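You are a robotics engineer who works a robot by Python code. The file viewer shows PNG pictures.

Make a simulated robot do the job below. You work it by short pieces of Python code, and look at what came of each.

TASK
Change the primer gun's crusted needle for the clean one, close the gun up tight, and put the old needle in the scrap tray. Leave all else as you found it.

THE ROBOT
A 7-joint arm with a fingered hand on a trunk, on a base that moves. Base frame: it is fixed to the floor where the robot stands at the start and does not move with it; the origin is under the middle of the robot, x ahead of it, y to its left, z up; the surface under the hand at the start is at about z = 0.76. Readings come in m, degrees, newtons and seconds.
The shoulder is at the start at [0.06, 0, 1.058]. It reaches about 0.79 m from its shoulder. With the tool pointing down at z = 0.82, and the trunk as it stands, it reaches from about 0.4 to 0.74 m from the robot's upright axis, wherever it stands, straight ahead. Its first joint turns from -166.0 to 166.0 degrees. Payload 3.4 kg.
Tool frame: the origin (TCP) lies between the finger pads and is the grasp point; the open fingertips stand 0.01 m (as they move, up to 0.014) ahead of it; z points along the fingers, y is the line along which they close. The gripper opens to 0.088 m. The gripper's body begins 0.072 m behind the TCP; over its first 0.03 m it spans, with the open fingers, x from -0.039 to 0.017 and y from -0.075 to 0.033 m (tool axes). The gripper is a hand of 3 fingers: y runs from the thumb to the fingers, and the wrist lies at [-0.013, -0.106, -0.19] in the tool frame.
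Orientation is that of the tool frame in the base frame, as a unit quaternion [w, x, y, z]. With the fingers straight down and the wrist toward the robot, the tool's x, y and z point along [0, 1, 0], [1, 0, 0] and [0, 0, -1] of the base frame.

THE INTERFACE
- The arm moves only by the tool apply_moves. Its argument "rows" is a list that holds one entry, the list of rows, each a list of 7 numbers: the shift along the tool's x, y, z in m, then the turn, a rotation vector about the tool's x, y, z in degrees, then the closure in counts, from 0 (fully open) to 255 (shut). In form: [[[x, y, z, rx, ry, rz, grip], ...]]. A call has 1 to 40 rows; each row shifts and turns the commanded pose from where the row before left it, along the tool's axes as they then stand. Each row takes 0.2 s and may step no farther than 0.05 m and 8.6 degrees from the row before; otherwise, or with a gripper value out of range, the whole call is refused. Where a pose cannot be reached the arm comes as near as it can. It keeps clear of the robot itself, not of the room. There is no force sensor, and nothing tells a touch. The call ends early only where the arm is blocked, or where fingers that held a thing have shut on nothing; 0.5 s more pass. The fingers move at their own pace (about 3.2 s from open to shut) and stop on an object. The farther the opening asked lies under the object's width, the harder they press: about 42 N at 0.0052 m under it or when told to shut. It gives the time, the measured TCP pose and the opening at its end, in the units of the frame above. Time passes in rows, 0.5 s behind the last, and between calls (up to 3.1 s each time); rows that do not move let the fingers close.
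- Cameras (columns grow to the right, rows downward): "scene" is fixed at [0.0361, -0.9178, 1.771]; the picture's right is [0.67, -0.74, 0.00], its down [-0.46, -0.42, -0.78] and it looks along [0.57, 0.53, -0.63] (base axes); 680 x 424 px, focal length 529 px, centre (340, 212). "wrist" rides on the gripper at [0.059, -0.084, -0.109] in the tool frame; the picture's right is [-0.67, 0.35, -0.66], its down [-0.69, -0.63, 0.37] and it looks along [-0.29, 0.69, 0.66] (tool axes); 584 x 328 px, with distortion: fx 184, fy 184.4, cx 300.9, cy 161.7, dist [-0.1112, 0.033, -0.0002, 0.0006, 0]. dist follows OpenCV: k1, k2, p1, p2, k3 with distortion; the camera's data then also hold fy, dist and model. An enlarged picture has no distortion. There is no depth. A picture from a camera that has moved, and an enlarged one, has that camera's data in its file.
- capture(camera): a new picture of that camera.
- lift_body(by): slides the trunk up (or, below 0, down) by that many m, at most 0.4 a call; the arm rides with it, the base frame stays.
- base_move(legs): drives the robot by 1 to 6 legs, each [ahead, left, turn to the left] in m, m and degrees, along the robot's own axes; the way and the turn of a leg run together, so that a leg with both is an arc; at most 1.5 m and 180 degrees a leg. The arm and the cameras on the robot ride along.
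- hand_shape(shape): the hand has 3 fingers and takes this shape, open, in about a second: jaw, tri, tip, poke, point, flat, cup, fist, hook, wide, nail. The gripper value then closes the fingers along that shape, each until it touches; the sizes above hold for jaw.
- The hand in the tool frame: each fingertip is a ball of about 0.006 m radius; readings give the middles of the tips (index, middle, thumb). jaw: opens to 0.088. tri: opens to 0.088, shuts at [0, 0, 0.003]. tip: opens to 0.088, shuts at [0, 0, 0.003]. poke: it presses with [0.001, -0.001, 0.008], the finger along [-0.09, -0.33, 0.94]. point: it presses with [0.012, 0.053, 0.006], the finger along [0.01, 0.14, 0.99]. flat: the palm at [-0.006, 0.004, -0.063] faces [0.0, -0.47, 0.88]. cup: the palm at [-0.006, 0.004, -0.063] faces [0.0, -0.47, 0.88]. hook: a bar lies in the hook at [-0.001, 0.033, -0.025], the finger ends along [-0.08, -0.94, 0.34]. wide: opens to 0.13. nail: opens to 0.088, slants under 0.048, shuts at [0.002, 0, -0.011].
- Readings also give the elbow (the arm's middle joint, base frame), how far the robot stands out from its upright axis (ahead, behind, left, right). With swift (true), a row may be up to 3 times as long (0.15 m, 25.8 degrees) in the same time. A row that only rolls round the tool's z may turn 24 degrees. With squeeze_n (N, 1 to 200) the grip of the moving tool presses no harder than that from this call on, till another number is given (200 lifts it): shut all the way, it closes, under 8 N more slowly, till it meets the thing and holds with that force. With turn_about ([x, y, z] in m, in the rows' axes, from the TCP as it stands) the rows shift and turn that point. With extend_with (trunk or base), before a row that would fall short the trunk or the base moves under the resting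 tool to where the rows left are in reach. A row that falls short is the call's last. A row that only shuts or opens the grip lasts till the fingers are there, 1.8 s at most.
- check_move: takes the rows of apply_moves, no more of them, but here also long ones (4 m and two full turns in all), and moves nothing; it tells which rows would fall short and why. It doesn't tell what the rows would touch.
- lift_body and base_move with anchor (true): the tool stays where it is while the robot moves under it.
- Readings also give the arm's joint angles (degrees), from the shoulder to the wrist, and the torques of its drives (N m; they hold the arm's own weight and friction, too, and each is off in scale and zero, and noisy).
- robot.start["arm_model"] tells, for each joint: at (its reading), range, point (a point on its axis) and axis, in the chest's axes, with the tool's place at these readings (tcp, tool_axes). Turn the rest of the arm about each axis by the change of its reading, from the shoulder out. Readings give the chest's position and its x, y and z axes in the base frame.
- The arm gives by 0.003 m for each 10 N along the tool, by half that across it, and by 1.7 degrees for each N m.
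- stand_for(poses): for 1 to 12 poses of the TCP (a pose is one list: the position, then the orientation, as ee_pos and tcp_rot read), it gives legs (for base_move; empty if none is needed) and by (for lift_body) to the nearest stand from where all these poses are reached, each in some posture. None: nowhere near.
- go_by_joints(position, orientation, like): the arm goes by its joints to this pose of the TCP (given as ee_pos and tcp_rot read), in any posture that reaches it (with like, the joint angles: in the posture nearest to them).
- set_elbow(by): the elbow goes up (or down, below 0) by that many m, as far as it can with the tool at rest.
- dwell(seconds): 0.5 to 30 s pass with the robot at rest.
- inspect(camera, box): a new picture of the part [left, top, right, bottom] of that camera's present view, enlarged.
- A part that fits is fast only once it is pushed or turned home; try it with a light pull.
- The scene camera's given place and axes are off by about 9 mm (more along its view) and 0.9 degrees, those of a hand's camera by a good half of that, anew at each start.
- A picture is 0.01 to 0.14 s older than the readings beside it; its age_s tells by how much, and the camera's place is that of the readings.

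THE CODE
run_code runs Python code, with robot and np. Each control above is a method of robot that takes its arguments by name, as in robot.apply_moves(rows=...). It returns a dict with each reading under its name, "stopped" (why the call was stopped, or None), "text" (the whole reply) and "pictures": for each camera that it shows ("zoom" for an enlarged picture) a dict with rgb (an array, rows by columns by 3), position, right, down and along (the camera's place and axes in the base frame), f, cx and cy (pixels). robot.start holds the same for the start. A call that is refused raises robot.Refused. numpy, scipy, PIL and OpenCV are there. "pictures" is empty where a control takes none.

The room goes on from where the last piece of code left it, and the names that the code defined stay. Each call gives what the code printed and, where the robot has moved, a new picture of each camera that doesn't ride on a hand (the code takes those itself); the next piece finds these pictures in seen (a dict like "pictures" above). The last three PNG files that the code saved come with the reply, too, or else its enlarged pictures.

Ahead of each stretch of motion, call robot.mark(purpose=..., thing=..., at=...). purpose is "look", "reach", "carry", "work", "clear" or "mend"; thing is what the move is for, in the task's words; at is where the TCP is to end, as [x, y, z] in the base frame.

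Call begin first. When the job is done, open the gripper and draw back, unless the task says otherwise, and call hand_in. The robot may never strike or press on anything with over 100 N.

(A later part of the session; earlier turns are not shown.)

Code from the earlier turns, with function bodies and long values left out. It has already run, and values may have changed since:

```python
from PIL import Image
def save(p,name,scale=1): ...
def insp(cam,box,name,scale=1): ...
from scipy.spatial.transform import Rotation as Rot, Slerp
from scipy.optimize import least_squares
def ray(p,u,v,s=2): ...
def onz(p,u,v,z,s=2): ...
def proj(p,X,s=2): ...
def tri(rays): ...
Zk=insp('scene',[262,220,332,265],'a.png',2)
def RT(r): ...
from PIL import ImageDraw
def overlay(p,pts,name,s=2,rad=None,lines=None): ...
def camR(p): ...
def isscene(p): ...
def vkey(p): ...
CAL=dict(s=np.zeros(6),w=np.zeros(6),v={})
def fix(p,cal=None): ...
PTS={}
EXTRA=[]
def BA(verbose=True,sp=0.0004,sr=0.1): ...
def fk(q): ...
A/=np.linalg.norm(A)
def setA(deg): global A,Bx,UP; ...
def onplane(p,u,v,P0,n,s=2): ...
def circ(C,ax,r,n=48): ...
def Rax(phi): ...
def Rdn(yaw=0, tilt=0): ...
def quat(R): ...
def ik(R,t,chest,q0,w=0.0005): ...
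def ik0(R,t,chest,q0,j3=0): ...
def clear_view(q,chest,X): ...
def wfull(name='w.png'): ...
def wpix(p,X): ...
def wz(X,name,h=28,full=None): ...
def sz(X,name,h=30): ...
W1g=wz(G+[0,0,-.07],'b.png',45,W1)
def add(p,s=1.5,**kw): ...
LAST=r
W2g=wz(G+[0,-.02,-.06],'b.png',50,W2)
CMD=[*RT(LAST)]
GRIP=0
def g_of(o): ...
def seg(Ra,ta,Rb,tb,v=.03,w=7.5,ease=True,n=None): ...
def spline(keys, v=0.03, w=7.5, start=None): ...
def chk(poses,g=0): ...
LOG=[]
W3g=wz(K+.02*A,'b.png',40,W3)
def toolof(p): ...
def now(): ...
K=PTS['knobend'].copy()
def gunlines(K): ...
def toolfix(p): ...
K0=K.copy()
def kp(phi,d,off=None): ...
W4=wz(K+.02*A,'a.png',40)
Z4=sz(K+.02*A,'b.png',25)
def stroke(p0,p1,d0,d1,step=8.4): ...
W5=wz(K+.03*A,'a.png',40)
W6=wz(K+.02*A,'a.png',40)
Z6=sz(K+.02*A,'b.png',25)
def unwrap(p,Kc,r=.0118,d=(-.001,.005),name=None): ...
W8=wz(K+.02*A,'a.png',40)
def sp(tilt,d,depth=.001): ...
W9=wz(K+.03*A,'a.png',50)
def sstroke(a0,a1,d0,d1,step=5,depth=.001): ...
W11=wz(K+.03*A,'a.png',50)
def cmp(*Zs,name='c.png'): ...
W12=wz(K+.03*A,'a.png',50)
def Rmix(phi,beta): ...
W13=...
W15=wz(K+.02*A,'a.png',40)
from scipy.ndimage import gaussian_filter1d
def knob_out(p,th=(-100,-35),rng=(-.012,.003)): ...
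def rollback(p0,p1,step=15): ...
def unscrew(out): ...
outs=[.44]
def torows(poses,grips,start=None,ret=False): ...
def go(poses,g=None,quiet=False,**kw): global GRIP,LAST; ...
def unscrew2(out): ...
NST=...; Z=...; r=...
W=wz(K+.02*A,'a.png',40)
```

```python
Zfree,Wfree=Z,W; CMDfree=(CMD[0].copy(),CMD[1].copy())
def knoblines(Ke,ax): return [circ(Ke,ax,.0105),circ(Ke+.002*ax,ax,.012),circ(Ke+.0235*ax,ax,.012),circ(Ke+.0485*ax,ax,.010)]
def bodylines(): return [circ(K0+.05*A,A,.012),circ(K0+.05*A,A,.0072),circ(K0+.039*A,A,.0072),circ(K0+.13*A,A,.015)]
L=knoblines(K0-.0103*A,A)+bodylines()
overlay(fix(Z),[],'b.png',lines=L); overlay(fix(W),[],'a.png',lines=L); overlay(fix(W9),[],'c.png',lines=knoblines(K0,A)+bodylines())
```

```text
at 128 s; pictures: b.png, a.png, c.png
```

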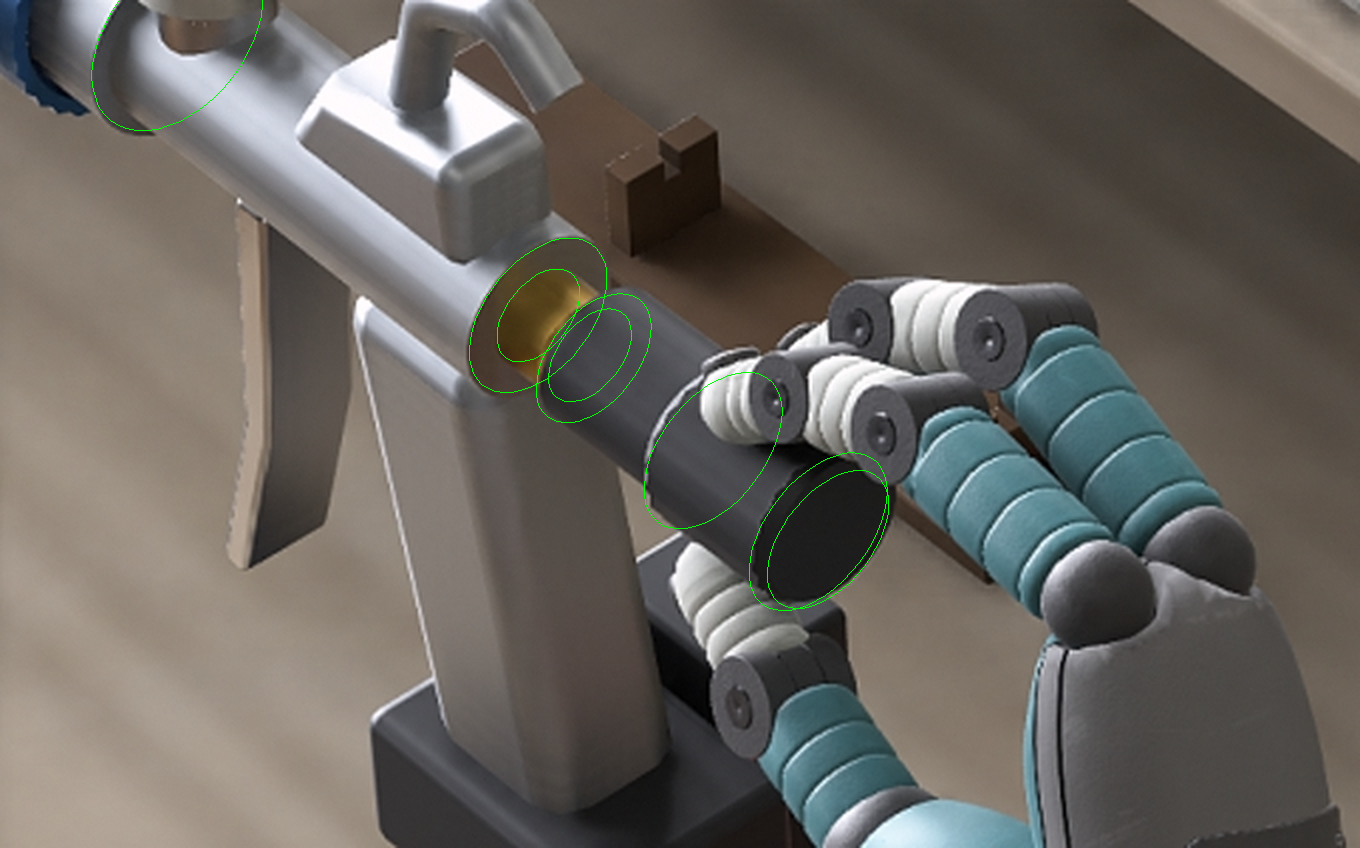

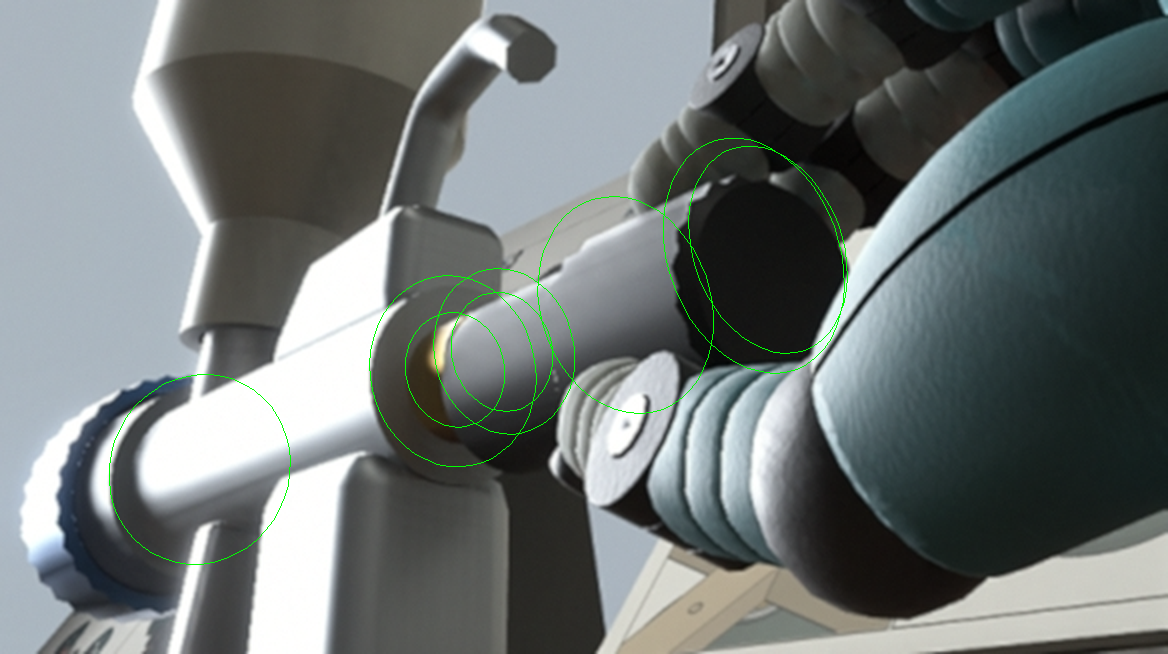

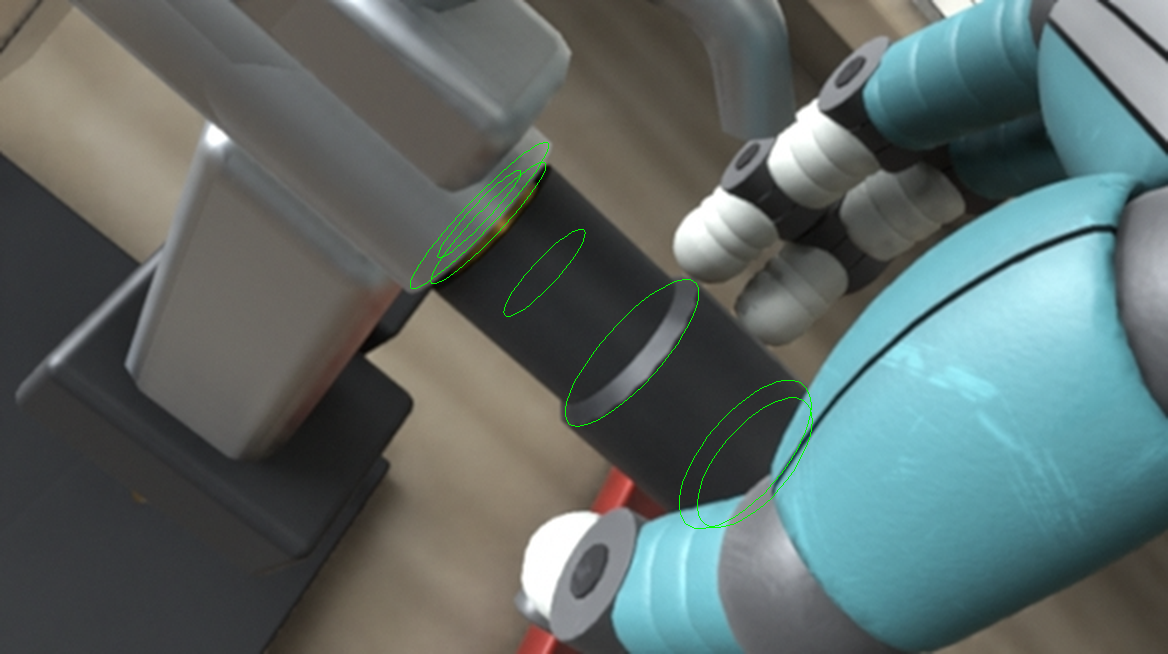

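```python
robot.mark(purpose='carry',thing="primer gun's rear knob",at=[.475,-.287,.812])
R,t=CMD; t1=t-.002*Bx+.0015*UP
p=[(R,t1-.002*A)]+[(R,t1-d*A) for d in (.007,.015,.024,.033,.042,.048)]
r=go(p,255); now()
Z17=sz(K-.01*A,'b.png',25); W17=wz(K+.0*A,'a.png',40); W17z=wz(K+.02*A,'c.png',22)
```

```text
t 129.5 stopped None pos [ 0.6339 -0.32    0.961 ] err mm [-0.7  0.3 -1.7] deg [ 0.16  0.1  -0.23] open 0.0153
  q [53.8, 87.4, 72.1, 80.0, 57.4, 64.4, -104.1] tq [0.09, -11.33, 5.89, -0.76, 0.35, 0.54, 0.04] tips [[0.0037, 0.013, 0.0032], [-0.0108, 0.0152, 0.0024], [-0.0005, -0.0157, 0.0034]] chest z 0.9486
settled [ 0.6352 -0.3208  0.9617] err mm [ 0.59 -0.5  -1.  ] deg [ 0.17  0.23 -0.09]
at 130 s; pictures: scene, b.png, a.png, c.png
```

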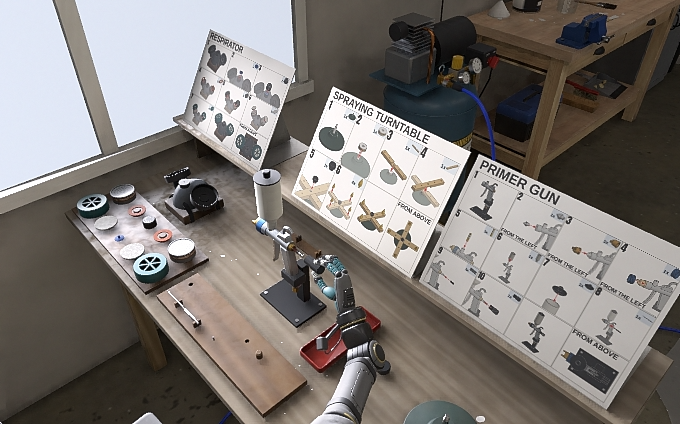

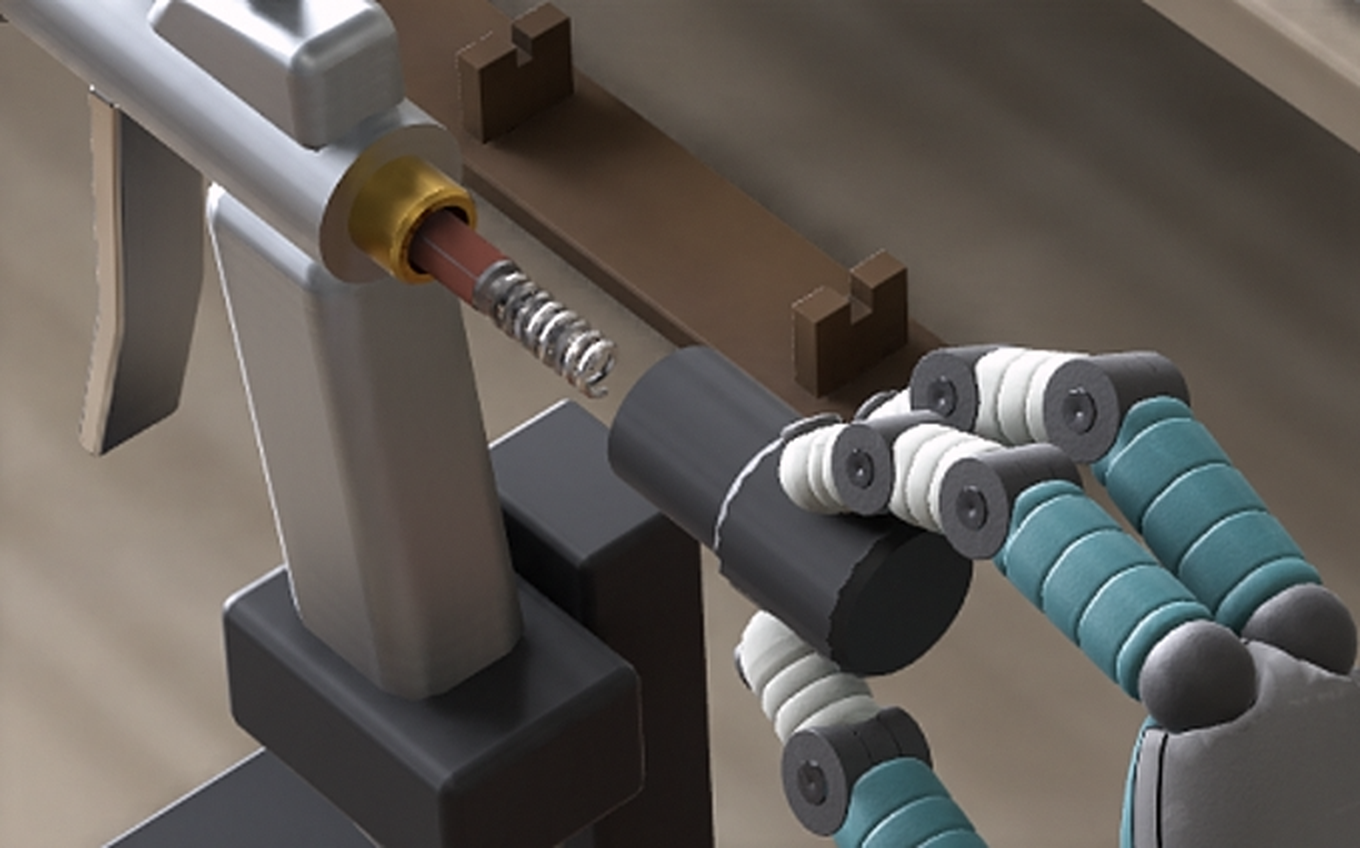

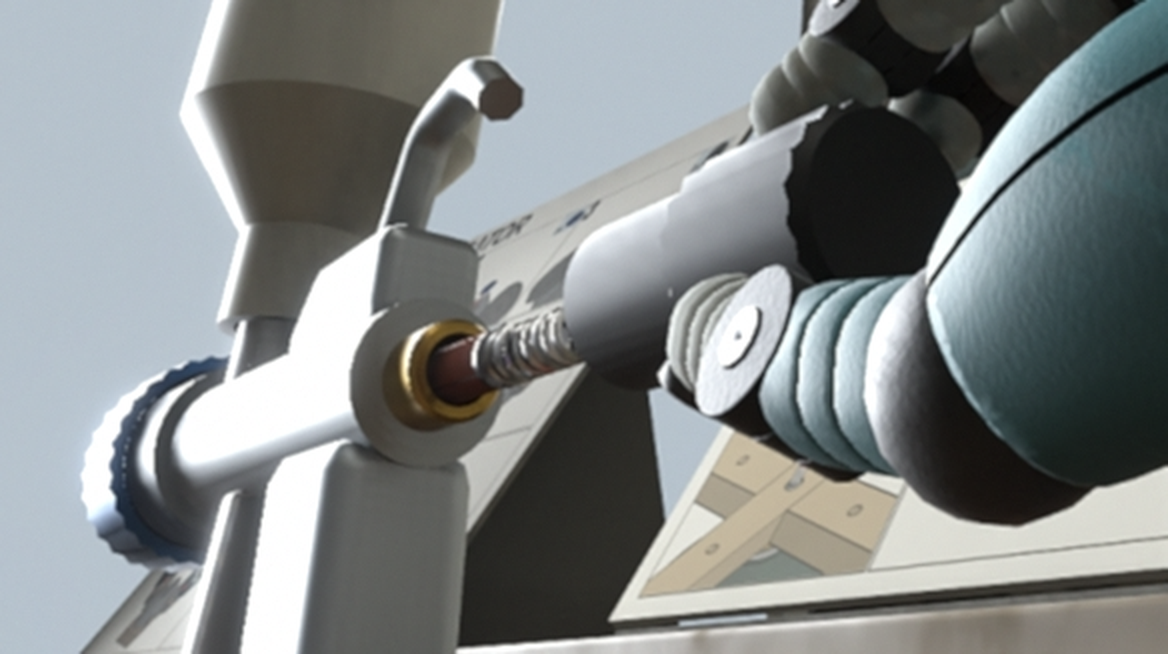

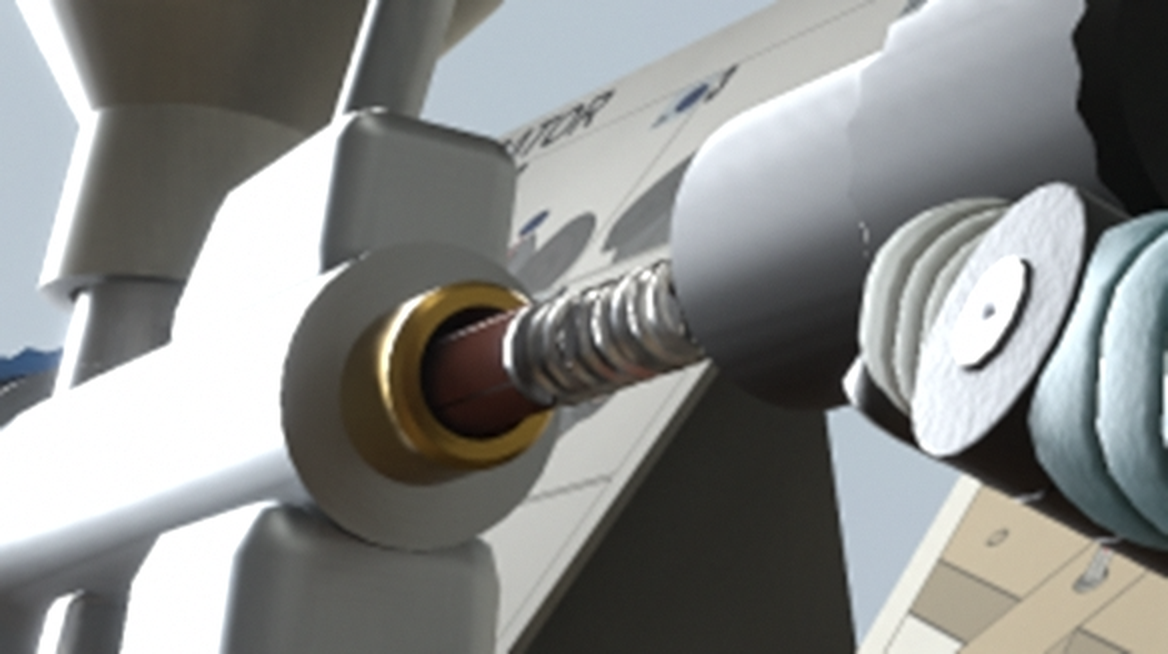

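```python
from scipy.ndimage import map_coordinates, gaussian_filter
def basis(ax):
    ax=ax/np.linalg.norm(ax); ref=UP if abs(ax@UP)<.8 else np.array([1.,0,0]); u=ref-ax*(ax@ref); u/=np.linalg.norm(u); return ax,u,np.cross(ax,u)
def f_arc(q,C,ax,r,a0=0,a1=360,n=30):
    # angle 0 = side facing the camera
    ax=ax/np.linalg.norm(ax); u=q['position']-C; u=u-ax*(u@ax); u/=np.linalg.norm(u); v=np.cross(ax,u); T=np.radians(np.linspace(a0,a1,n))[:,None]
    return C+r*(u*np.cos(T)+v*np.sin(T)),(-u*np.sin(T)+v*np.cos(T))
def f_sil(q,C,ax,r,d0,d1,side,n=15):
    ax=ax/np.linalg.norm(ax); u=q['position']-C; u=u-ax*(u@ax); D=np.linalg.norm(u); u/=D; v=np.cross(ax,u); c=r/D
    return C+np.linspace(d0,d1,n)[:,None]*ax+r*(u*c+side*v*np.sqrt(1-c*c)),np.tile(ax,(n,1))
def snap(p,uv,nm,w):
    if '_g' not in p: p['_g']=[gaussian_filter(np.sqrt(p['rgb'][...,c].astype(float)+4),.6) for c in range(3)]
    s=np.arange(-w,w+.01,.125); P=uv[:,None,:]+s[None,:,None]*nm[:,None,:]-.5
    G=np.sqrt(sum((map_coordinates(g,[P[...,1]+.5*nm[:,None,1],P[...,0]+.5*nm[:,None,0]],order=1,mode='nearest')-map_coordinates(g,[P[...,1]-.5*nm[:,None,1],P[...,0]-.5*nm[:,None,0]],order=1,mode='nearest'))**2 for g in p['_g']))
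    G=gaussian_filter1d(G,3,axis=1); i=np.argmax(G*np.exp(-.5*(s/(w*1.2))**2),1); m=G[np.arange(len(i)),i]
    h,wd=p['rgb'].shape[:2]
    ok=(m>.12)&(i>0)&(i<len(s)-1)&(uv[:,0]>2)&(uv[:,0]<wd-2)&(uv[:,1]>2)&(uv[:,1]<h-2)
    return uv+s[i][:,None]*nm,ok
def edgefit(model,x0,prior,ws=(5,3,2,1.5),draw=None):
    # model(x) -> list of (picture, corrected camera, [(points,tangents),...])
    x0=np.array(x0,float); x=x0.copy(); prior=np.array(prior,float)
    for w in ws:
        T=[]
        for p,q,fs in model(x):
            X=np.vstack([f[0] for f in fs]); D=np.vstack([f[1] for f in fs]); uv=proj(q,X,1); tg=proj(q,X+1e-5*D,1)-uv; tg/=np.linalg.norm(tg,axis=1)[:,None]; nm=tg[:,::-1]*[1,-1]
            e,ok=snap(p,uv,nm,w); T.append((e,nm,ok))
        def res(x):
            o=[(((proj(q,np.vstack([f[0] for f in fs]),1)-e)*nm).sum(1)*ok)/.5 for (p,q,fs),(e,nm,ok) in zip(model(x),T)]
            o=np.concatenate(o); o=np.sign(o)*np.sqrt(np.log1p(o*o))
            return np.concatenate([o,(x-x0)/prior])
        s=least_squares(res,x,x_scale=prior); x=s.x
    sd=np.sqrt(np.diag(np.linalg.inv(s.jac.T@s.jac)))
    if draw:
        for (p,q,fs),(e,nm,ok),name in zip(model(x),T,draw):
            if not name: continue
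            im=Image.fromarray(p['rgb']).resize((p['rgb'].shape[1]*2,p['rgb'].shape[0]*2),Image.LANCZOS); d=ImageDraw.Draw(im)
            for f in fs: d.line([tuple(a) for a in proj(q,f[0],2)],fill='lime')
            for a in e[ok]*2: d.ellipse([a[0]-1,a[1]-1,a[0]+1,a[1]+1],fill='red')
            im.save(name)
    return x,sd
def shifted(p,dt,dr=None):
    q=dict(fix(p,dict(CAL,v={}))); 
    if dr is not None:
        M=Rot.from_rotvec(dr).as_matrix(); c=toolof(p)[1]; q['position']=c+M@(q['position']-c)
        for k in ('right','down','along'): q[k]=M@q[k]
    q['position']=q['position']+dt; return q
GF=np.array([Bx,A,UP]).T
def m(x):
    G=K0+.05*A+GF@x[:3]; out=[]
    for p,q in ((Z17,fix(Z17)),(W17z,shifted(W17z,x[3:6]))):
        out.append((p,q,[f_arc(q,G,A,.012,-120,120),f_arc(q,G,A,x[6],-80,80),f_arc(q,G-x[7]*A,A,x[8],-110,110),f_sil(q,G,A,x[6],-.001,-.007,1,5),f_sil(q,G,A,x[6],-.001,-.007,-1,5)]))
    return out
q=shifted(W17z,np.zeros(3)); print(proj(q,K0+.05*A),proj(fix(Z17),K0+.05*A))
def init_shift(p,X,uv):
    q=shifted(p,np.zeros(3)); o,d=ray(q,*uv); return (X-o)-d*((X-o)@d)
s0_=init_shift(W17z,K0+.05*A,(420,397)); print(s0_)
x,sd=edgefit(m,[0,0,0,*s0_,.007,.009,.0047],[.0005]*3+[.001]*3+[.001]*3,draw=['b.png','a.png']); print(x*1e3,sd*1e3)
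z=fix(Z17)
for n,uv in dict(sleeve_end=(497,286),spring_end=(596,368)).items(): print(n,GF.T@(onplane(z,*uv,K0,Bx*.6-UP*.8)-K0))
```

```text
[420.3673 384.3379] [390.8902 201.9405]
[-0.0002 -0.0001  0.001 ]
[-0.4297 -0.3624  0.3678  0.7308  2.9302  1.7496  7.2268 10.0715  5.1434] [0.2005 0.2723 0.2991 0.2659 0.4054 0.3194 0.018  0.0574 0.0195]
sleeve_end [-0.0002  0.0273 -0.0001]
spring_end [-0.0006  0.0063 -0.0005]
at 130 s; pictures: b.png, a.png
```

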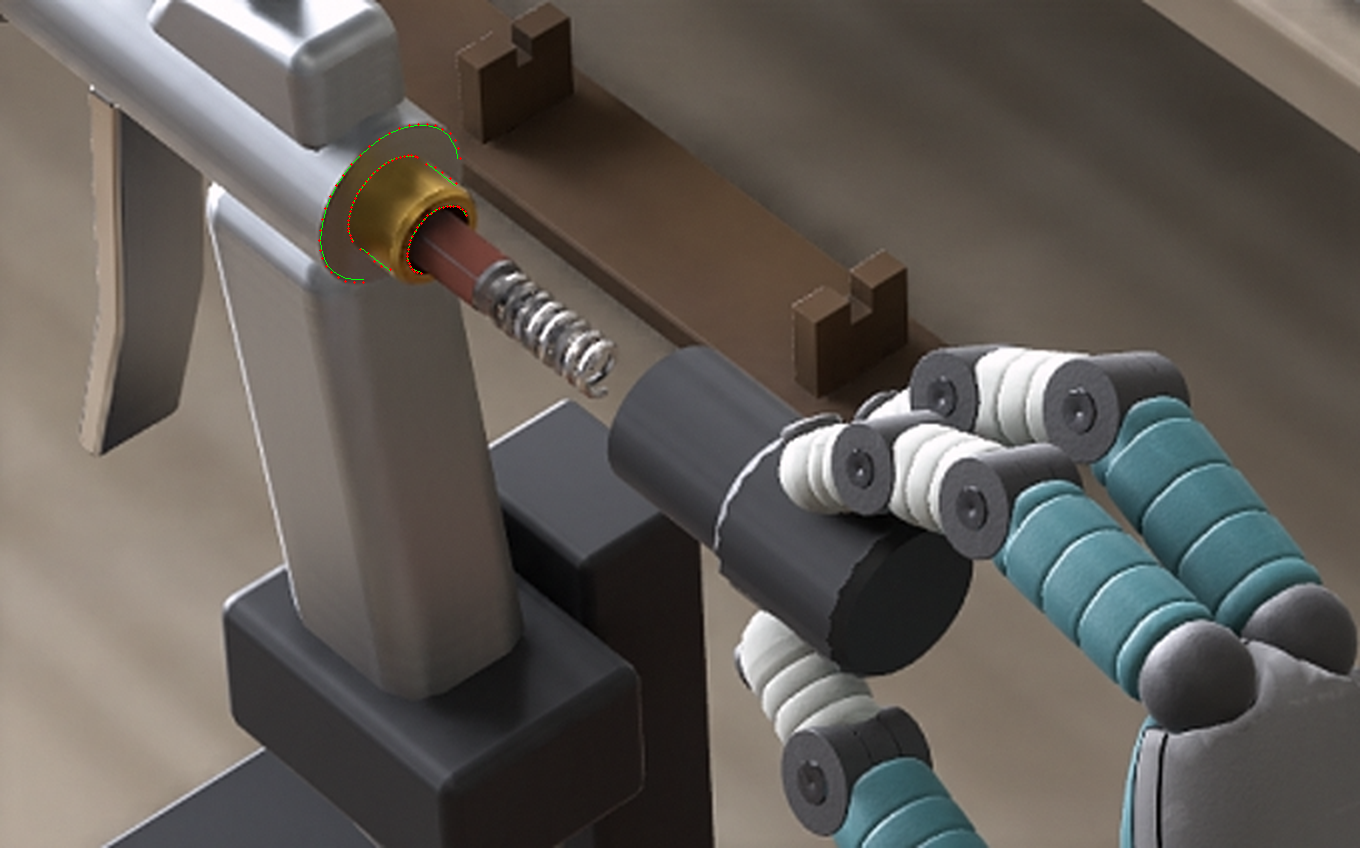

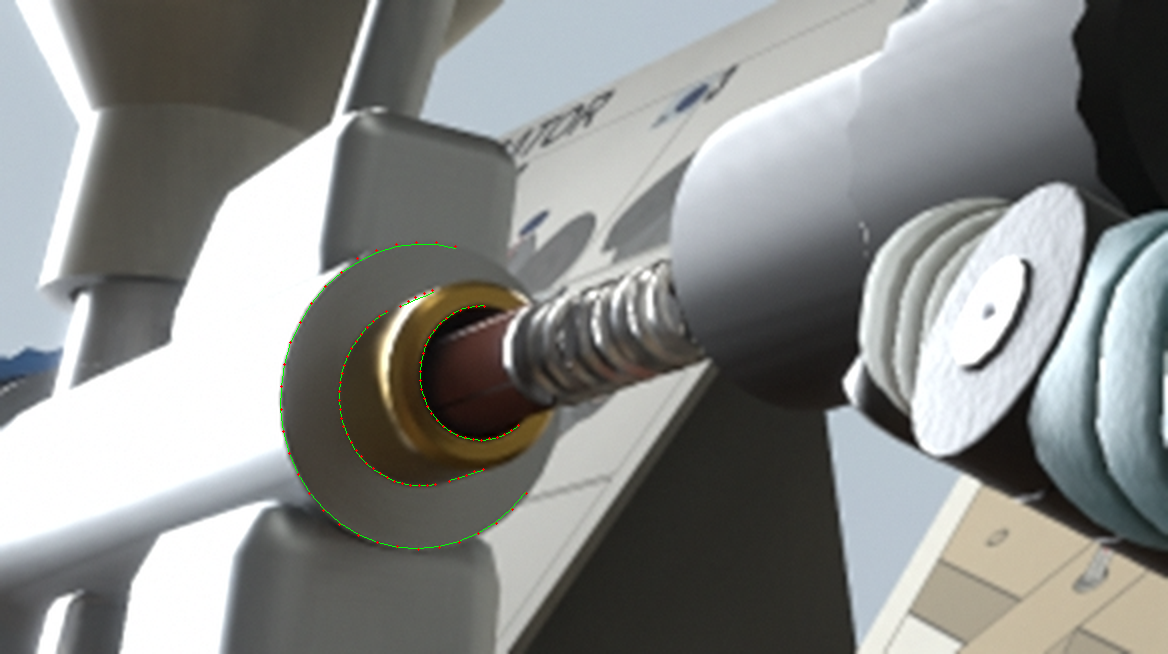

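```python
G0=K0+.05*A
def locate_gun(p,uv=None,arc=(-100,100),draw=None,ws=(9,5,3,2,1.5),G=None):
    G=G0 if G is None else G
    s0=init_shift(p,G,uv) if uv is not None else np.zeros(3)
    def m(x):
        q=shifted(p,x[:3]); return [(p,q,[f_arc(q,G,A,x[3],*arc,40)])]
    x,sd=edgefit(m,[*s0,.0121],[.001]*3+[.0001],ws=ws,draw=[draw])
    return x[:3],proj(shifted(p,x[:3]),G),x[3]
views=dict(W3g=W3g,W4=W4,W5=W5,W6=W6,W8=W8,W13=W13,W15=W15,Wfree=Wfree,W17z=W17z,W9=W9,W11=W11,W12=W12,W2g=W2g,W1g=W1g,Z17=Z17,Zfree=Zfree)
ims=[];GO={}
for n,p in views.items():
    s_,uv,rr=locate_gun(p,draw='s.png',arc=(-85,85),ws=(7,4,2,1.5) if n not in('W9','W11','W12','W2g','W1g','Z17','Zfree') else (3,2,1.5)); GO[n]=uv
    print(n,GF.T@s_*1e3,uv,round(rr*1e3,2)); u,v=uv.astype(int); ims.append(np.array(Image.open('s.png').crop((u-160,v-160,u+160,v+160))))
Image.fromarray(np.vstack([np.hstack(ims[i*4:i*4+4]) for i in range(4)])).save('a.png')
```

```text
W3g [0.3805 1.4832 0.142 ] [517.0759 350.2836] 12.29
W4 [-0.6666  1.1758  0.183 ] [441.8282 361.2774] 12.29
W5 [0.195  0.3337 0.0398] [506.7214 347.2016] 12.16
W6 [ 0.1663  0.6305 -0.5761] [476.9343 360.0829] 12.21
W8 [-1.0204  0.6493 -0.526 ] [434.0092 368.9609] 12.25
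W13 [-0.7351  0.6936 -0.2692] [441.0924 366.5837] 12.25
W15 [0.0987 1.1218 0.8198] [446.0834 380.2743] 12.28
Wfree [-0.2898  0.8497  1.9941] [459.8349 383.7923] 12.27
W17z [-0.3279  0.5655  0.758 ] [425.4022 393.2493] 12.2
W9 [ 0.8102  0.1216 -0.8971] [480.5402 216.0063] 12.24
W11 [ 0.5929 -0.3139  0.1253] [472.7864 212.656 ] 12.16
W12 [-0.9473  0.4791  0.7226] [474.9959 219.8549] 11.99
W2g [0.0468 0.9816 0.7485] [560.6064 136.7717] 12.1
W1g [-0.1641 -0.0684 -0.2439] [612.6243 210.671 ] 12.14
Z17 [0.204  0.1249 0.0016] [390.3061 203.0877] 12.26
Zfree [ 0.2015  0.1504 -0.0062] [538.0361 316.7284] 12.28
at 130 s; pictures: s.png, a.png
```

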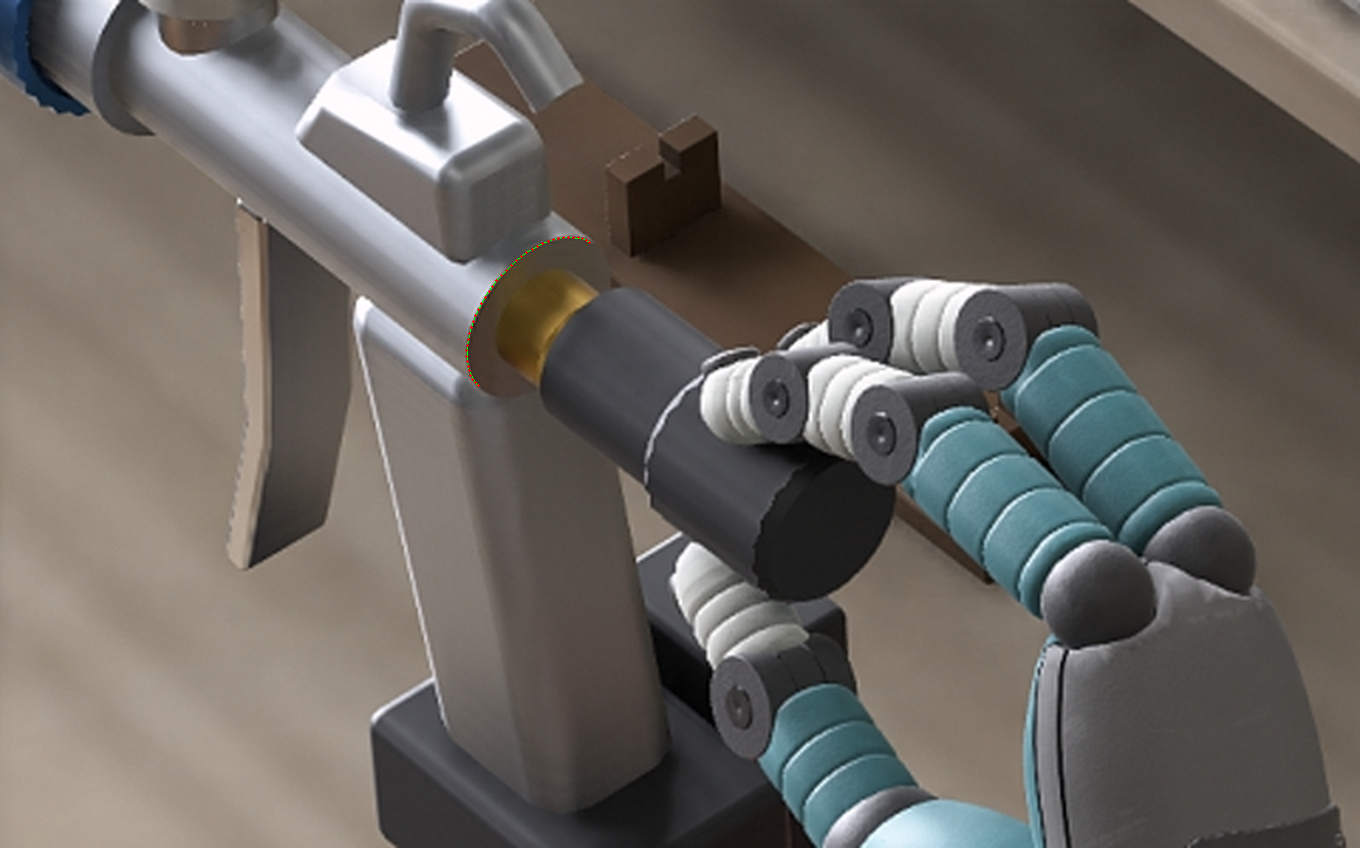

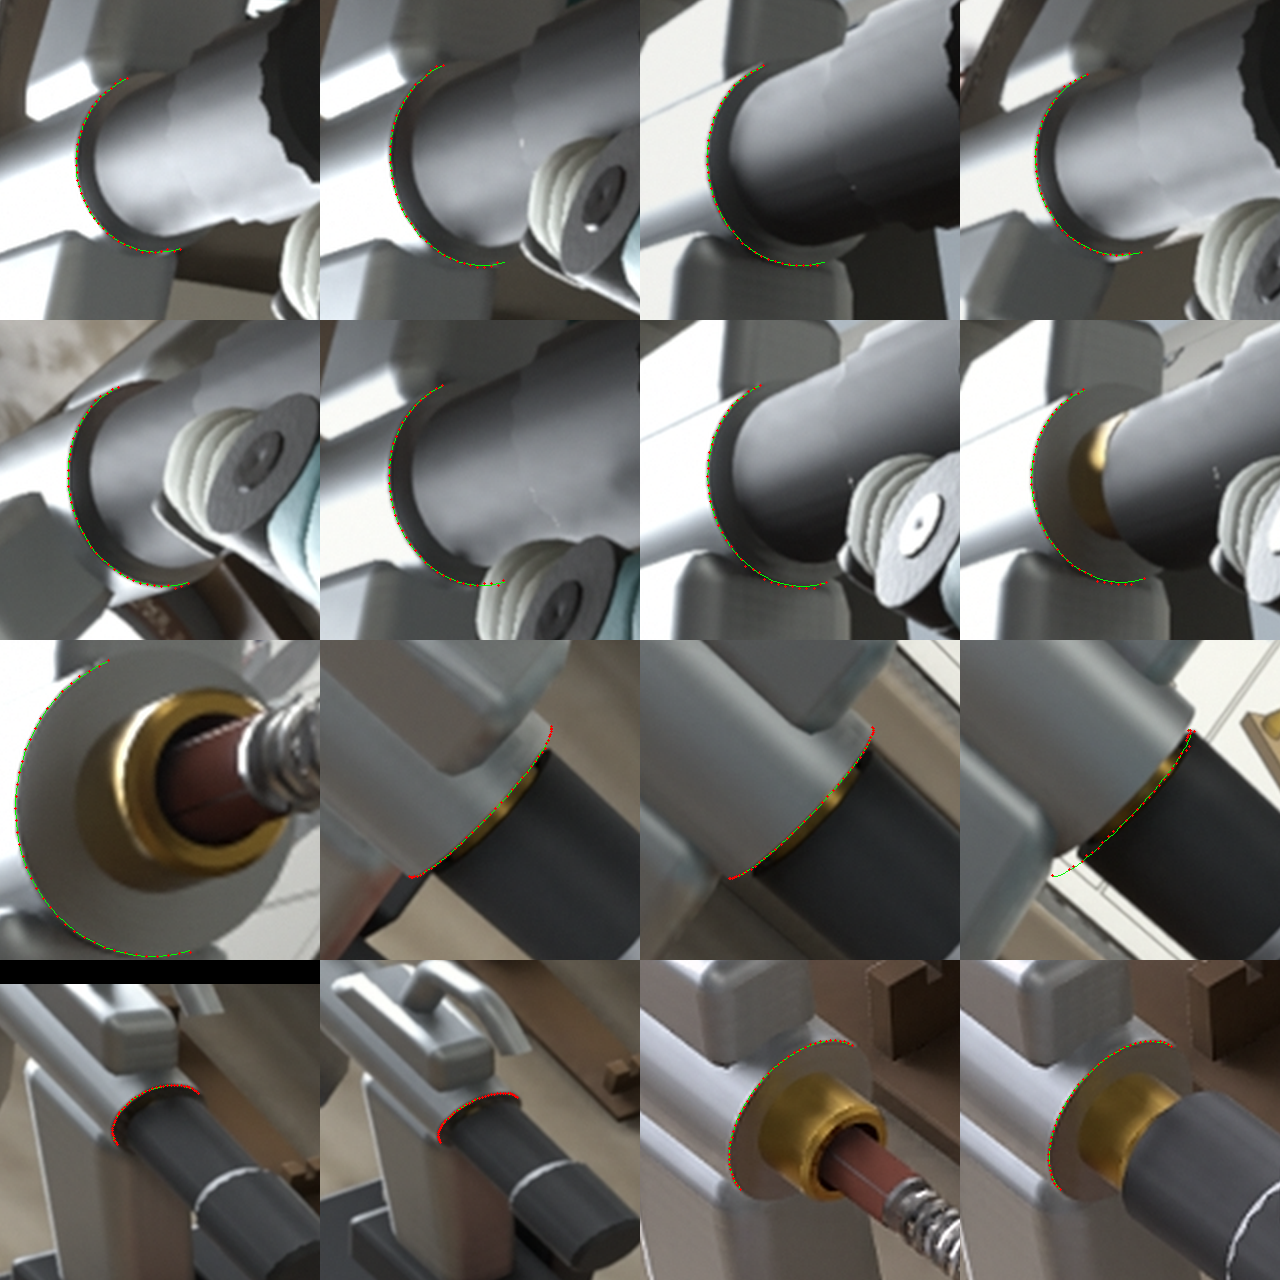

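```python
def locate_gun(p,uv=None,arc=(-100,100),draw=None,ws=(7,4,2,1.5),G=None):
    G=G0 if G is None else G
    s0=init_shift(p,G,uv) if uv is not None else np.zeros(3)
    def m(x):
        q=shifted(p,x[:3]); return [(p,q,[f_arc(q,G,A,x[3],*arc,40)])]
    x,sd=edgefit(m,[*s0,.01245],[.0008]*3+[.0001],ws=ws,draw=[draw])
    return x[:3],proj(shifted(p,x[:3]),G),x[3]
for n,p in views.items():
    if n=='W12': continue
    s_,uv,rr=locate_gun(p,uv=GO[n],arc=(-85,85),ws=(3,2,1.5)); print(n,uv,round(rr*1e3,2)); add(p,1.5,G=uv)
EXTRA.append(lambda P,F:[(P['G']-P['knobend'])@Bx/.0003,(P['G']-P['knobend'])[2]/.0003])
import time; t_=time.time(); BA(True,sp=.0006,sr=.08); print(time.time()-t_)
```

```text
W3g [517.9529 349.9701] 12.47
W4 [443.0336 361.0225] 12.49
W5 [510.5739 348.5535] 12.6
W6 [477.8649 359.8736] 12.38
W8 [435.2448 368.7211] 12.46
W13 [442.282 366.42 ] 12.45
W15 [447.65   380.6712] 12.52
Wfree [461.9901 384.3543] 12.57
W17z [426.4518 393.0873] 12.33
W9 [480.4023 215.8378] 12.44
W11 [472.4403 212.613 ] 12.35
W2g [561.3119 137.3732] 12.34
W1g [613.0753 211.0572] 12.4
Z17 [391.0107 203.5537] 12.4
Zfree [538.7596 317.1458] 12.43
cost 26.895128066622632 table 0.7600704021796629 0.0006114347278353694
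scene [ 0.0014 -0.0091  0.0034] [0.6315 0.6037 0.0844]
wrist [ 0.0046 -0.0021 -0.0037] [-0.2314 -0.3523  0.2031] sd [0.0003 0.0003 0.0005] [0.0883 0.0769 0.0741]
 view 0 [-0.      0.0002  0.    ] [-0.0291 -0.0042  0.0051]
 view 1 [-0.0005  0.0002  0.0004] [-0.0271  0.0316 -0.0074]
 view 2 [ 0.0003 -0.0001 -0.0006] [ 0.0111 -0.0106 -0.0228]
 view 3 [0.0003 0.0002 0.0001] [-0.0087  0.0137 -0.0023]
 view 4 [-0.0001 -0.0001 -0.    ] [ 0.0042 -0.0064  0.0033]
 view 5 [-0.0003 -0.001   0.0001] [ 0.0482 -0.0148  0.0132]
 view 6 [-0.0002  0.     -0.    ] [-0.0017 -0.0109  0.0025]
 view 7 [-0.      0.0004 -0.0001] [-0.022  -0.0039 -0.0038]
 view 8 [-0.     -0.0001  0.    ] [ 0.0054 -0.0005  0.0012]
 view 9 [0.0005 0.0003 0.    ] [-0.0138  0.0271 -0.0086]
 view 10 [-0.0002 -0.0006  0.0001] [ 0.0348 -0.0118  0.0112]
 view 11 [-0.0008 -0.0001 -0.0002] [ 0.0195 -0.0717  0.0157]
 view 12 [ 0.0001 -0.0002  0.0001] [0.0126 0.004  0.0012]
 view 13 [-0.0002  0.0002 -0.0001] [-0.0107 -0.0126  0.0013]
hole2 [0.5059 0.0161 0.7759] [0.0005 0.0008 0.0009]
hole1 [ 0.4848 -0.2324  0.7754] [0.0005 0.0006 0.001 ]
pintop [ 0.4348 -0.173   0.7871] [0.0004 0.0007 0.0009]
pegtop [ 0.4753 -0.2871  0.7911] [0.0005 0.0006 0.0012]
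ntip [0.4464 0.0293 0.7908] [0.0006 0.0009 0.0012]
ntail [ 0.4343 -0.1167  0.7906] [0.0006 0.0008 0.0011]
boardTL [0.4233 0.047  0.7759] [0.0006 0.0009 0.0012]
boardBR [ 0.5044 -0.41    0.7751] [0.0005 0.0005 0.0007]
boltL [ 0.6192 -0.1463  0.7733] [0.0006 0.0007 0.0013]
boltF [ 0.6091 -0.2713  0.7722] [0.0005 0.0005 0.0008]
plateL [ 0.6091 -0.1342  0.7657] [0.0007 0.0008 0.0013]
spot [ 0.6569 -0.0716  0.7601] [0.0006 0.0007 0.0007]
spot2 [ 0.603  -0.4787  0.7601] [0.0007 0.0006 0.0007]
washer [ 0.5423 -0.5035  0.7743] [0.0007 0.0006 0.0013]
horn [ 0.6472 -0.0915  0.9613] [0.0015 0.0015 0.0018]
trig [ 0.645  -0.1583  0.8711] [0.0015 0.0015 0.0021]
s3 [0.6382 0.0568 0.7601] [0.0007 0.0009 0.0007]
s4 [0.6265 0.0972 0.76  ] [0.0007 0.0009 0.0007]
s5 [0.6431 0.0246 0.7601] [0.0006 0.0008 0.0007]
s6 [0.6549 0.017  0.7601] [0.0007 0.0008 0.0007]
s7 [ 0.5271 -0.3625  0.7601] [0.0005 0.0005 0.0006]
s8 [ 0.502  -0.4266  0.7601] [0.0006 0.0005 0.0006]
s9 [ 0.4231 -0.4244  0.7601] [0.0006 0.0006 0.0006]
boltR [ 0.6848 -0.2777  0.7722] [0.0005 0.0006 0.0009]
knobend [ 0.642  -0.2757  0.9604] [0.0003 0.0004 0.0003]
s10 [ 0.5443 -0.285   0.7601] [0.0005 0.0005 0.0006]
s11 [ 0.549  -0.427   0.7601] [0.0006 0.0005 0.0006]
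boltB [ 0.6951 -0.153   0.7725] [0.0005 0.0008 0.0008]
G [ 0.6459 -0.2263  0.9602] [0.0002 0.0003 0.0002]
[('known', 'S', array([10.4,  4.7]), 6), ('known', 'W', array([1.1, 5.8]), 3)]
2.117647171020508
at 130 s; pictures: none, as the robot has not moved
```

```python
G0=PTS['G'].copy(); G0[2]=.9601; K0=G0-.05*A
TIGHT=np.mean([knob_out(z) for z in (Zk,Z4,Z6)]); print('tight',TIGHT)
s17=locate_gun(W17z,uv=(426,393),ws=(3,2))[0]; print(s17)
R17,t17=toolof(W17); t17=t17+s17
def m(x):
    Ke=t17+R17@x[:3]; ax=R17@np.array([x[3],x[4],1]); ax/=np.linalg.norm(ax); out=[]
    q=fix(Z17); out.append((Z17,q,[f_arc(q,Ke+x[5]*ax,ax,x[6],-85,85),f_sil(q,Ke,ax,x[6],.03,.046,1),f_sil(q,Ke,ax,x[6],.03,.046,-1),f_arc(q,Ke+.002*ax,ax,.012,-60,60)]))
    q=shifted(W17,s17); out.append((W17,q,[f_arc(q,Ke+x[5]*ax,ax,x[6],-85,85),f_sil(q,Ke,ax,x[6],.027,.046,1),f_sil(q,Ke,ax,x[6],.042,.047,-1,5),f_arc(q,Ke+.002*ax,ax,.012,-30,150,40)]))
    return out
overlay(shifted(W17,s17),[],'c.png',lines=knoblines(t17+R17@np.array([-.0035,-.0005,-.0135]),R17[:,2]))
xk,sd=edgefit(m,[-.0035,-.0005,-.0135,0,0,.048,.0102],[.003]*3+[.05,.05,.001,.0005],draw=['b.png','a.png']); print(xk,sd)
```

```text
tight -0.5866666666666667
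[-0.0003 -0.0002 -0.0001]
[-0.0044  0.0005 -0.0123  0.0166 -0.0051  0.0497  0.0106] [0.     0.     0.0001 0.0013 0.0011 0.0001 0.    ]
at 130 s; pictures: c.png, b.png, a.png
```

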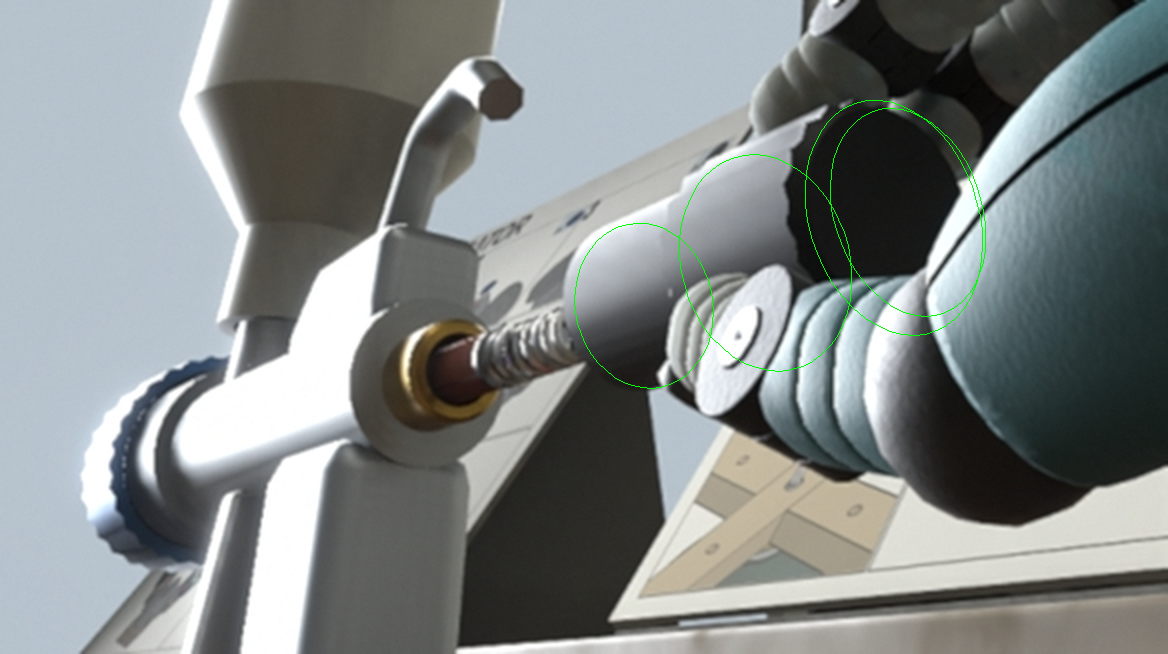

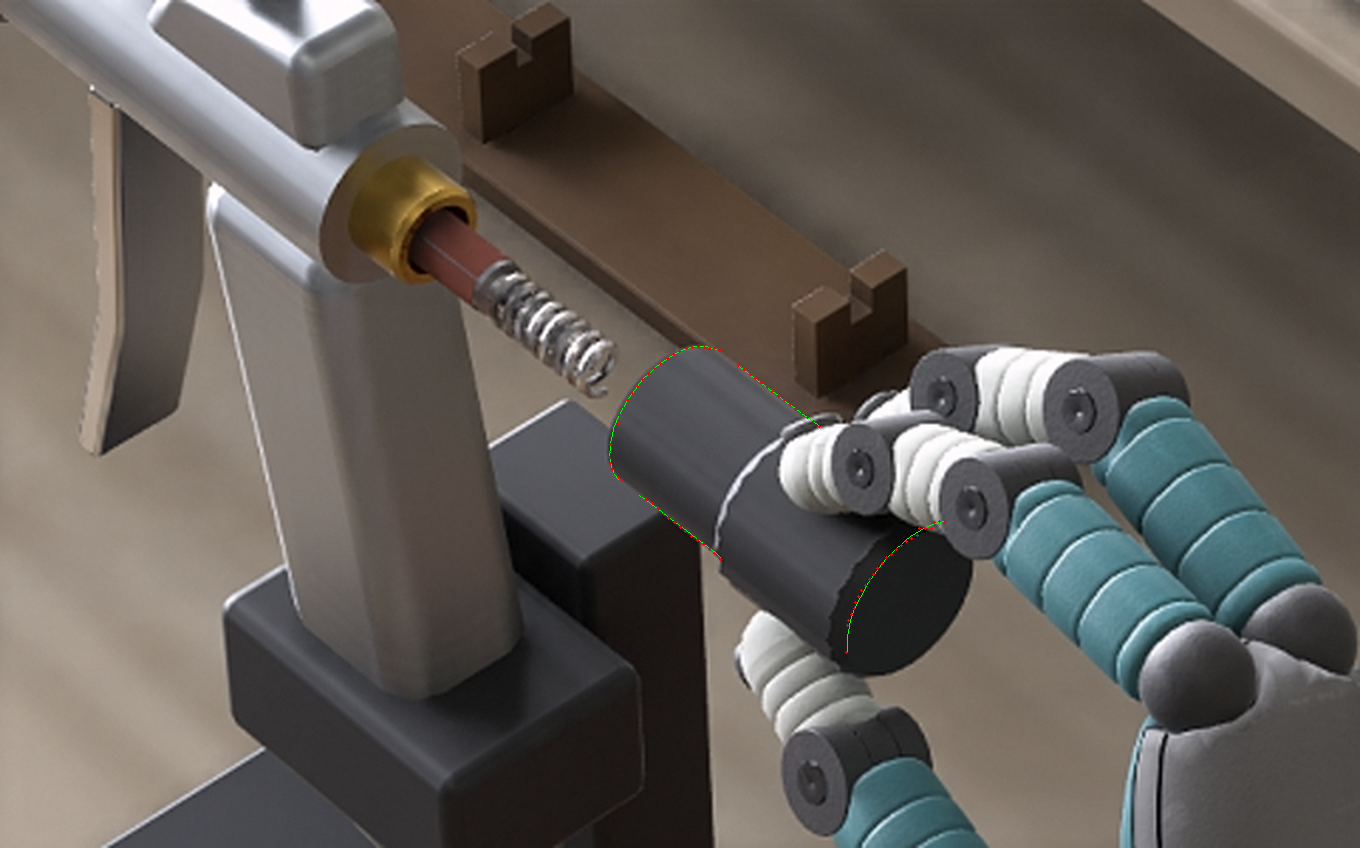

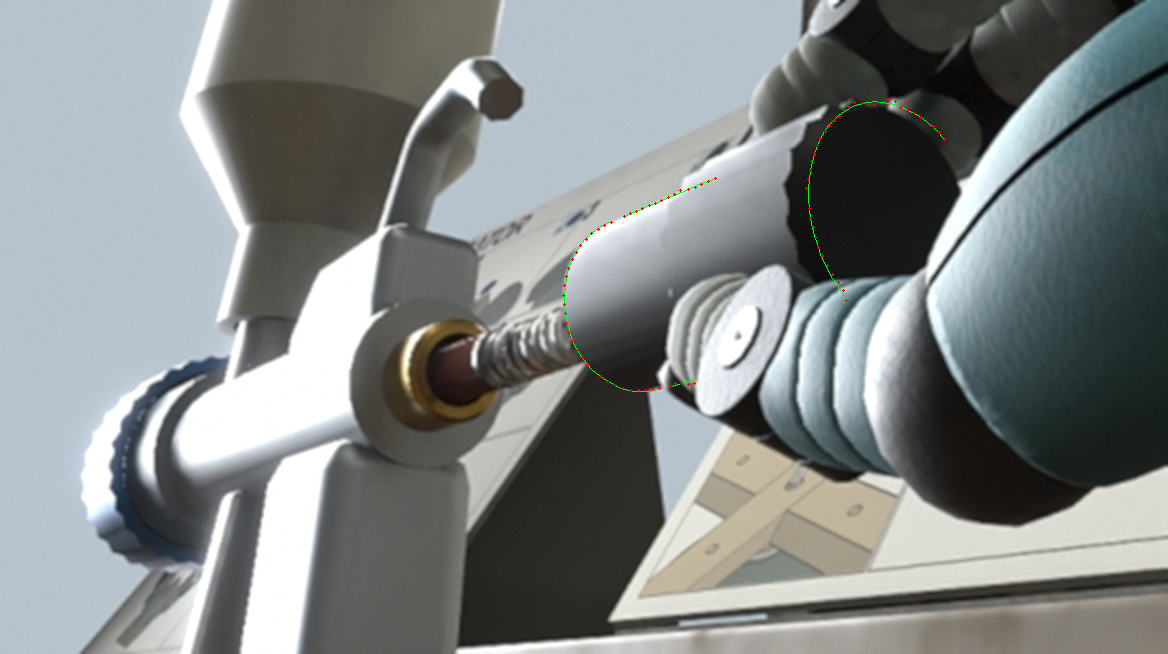

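```python
def knob_feats(q,Ke,ax,wrist,L=.0478,r=.0106):
    if wrist: return [f_arc(q,Ke+L*ax,ax,r,-85,85),f_sil(q,Ke,ax,r,.036,.046,1,10),f_arc(q,Ke+.002*ax,ax,.0119,-30,150,40)]
    return [f_arc(q,Ke+L*ax,ax,r,-85,85),f_sil(q,Ke,ax,r,.033,.046,1),f_sil(q,Ke,ax,r,.03,.046,-1),f_arc(q,Ke+.002*ax,ax,.0119,-60,60)]
def m(x):
    Ke=t17+R17@x[:3]; ax=R17@np.array([x[3],x[4],1]); ax/=np.linalg.norm(ax)
    q=fix(Z17); q2=shifted(W17,s17); return [(Z17,q,knob_feats(q,Ke,ax,0,x[5])),(W17,q2,knob_feats(q2,Ke,ax,1,x[5]))]
xk,sd=edgefit(m,[-.0035,.0,-.0098,0,0,.047],[.003]*3+[.05,.05,.001],ws=(4,2,1.5)); print(xk)
axk=np.array([xk[3],xk[4],1]);axk/=np.linalg.norm(axk); mouth=xk[:3]+xk[5]*axk; print(mouth)
def align(R,a_tool,a_world):
    v=R@a_tool; c=np.cross(v,a_world); return Rot.from_rotvec(c/(np.linalg.norm(c)+1e-12)*np.arctan2(np.linalg.norm(c),v@a_world)).as_matrix()@R
PEG=PTS['pegtop'].copy(); Rp=align(Rdn(55),axk,-UP)
def at(R,ptool,X): return (R,np.array(X)-R@ptool)
tgt=at(Rp,mouth,PEG+.006*UP)
S=Slerp([0,1],Rot.from_matrix([CMD[0],Rp]))
keys=[(S(.2).as_matrix(),CMD[1]+[-.03,-.006,0]),(S(.92).as_matrix(),tgt[1]+[.01,-.003,.035]),tgt]
p=spline(keys,v=.02,w=7.5); print(len(p)); c=chk(p)
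if 'every row is in reach' in c['text']:
    r=go(p,255); R,t=now(); W18=wz(PEG+.02*UP,'a.png',40); Z18=sz(PEG+.02*UP,'b.png',25); W18f=wfull('c.png')
```

```text
[-0.0032  0.0004 -0.0103 -0.0103 -0.001   0.048 ]
[-0.0037  0.0003  0.0377]
14
every row is in reach
fingertips at the last pose, as now bent (base frame): [[0.478, -0.271, 0.832], [0.49, -0.278, 0.832], [0.463, -0.296, 0.832]]
t 132.8 stopped None pos [ 0.4724 -0.2837  0.8343] err mm [-0.1  1.5 -0.6] deg [ 0.24  0.08 -0.07] open 0.0153
  q [68.1, 9.3, 77.3, 129.6, 39.4, 25.7, -75.3] tq [-0.41, -2.11, 0.91, -4.36, 0.14, -0.08, 0.04] tips [[0.0037, 0.013, 0.0032], [-0.0097, 0.0139, 0.0024], [0.0006, -0.0155, 0.0033]] chest z 0.9486
settled [ 0.4717 -0.2845  0.8371] err mm [-0.78  0.74  2.27] deg [ 0.28  0.11 -0.11]
at 133 s; pictures: scene, a.png, b.png, c.png
```

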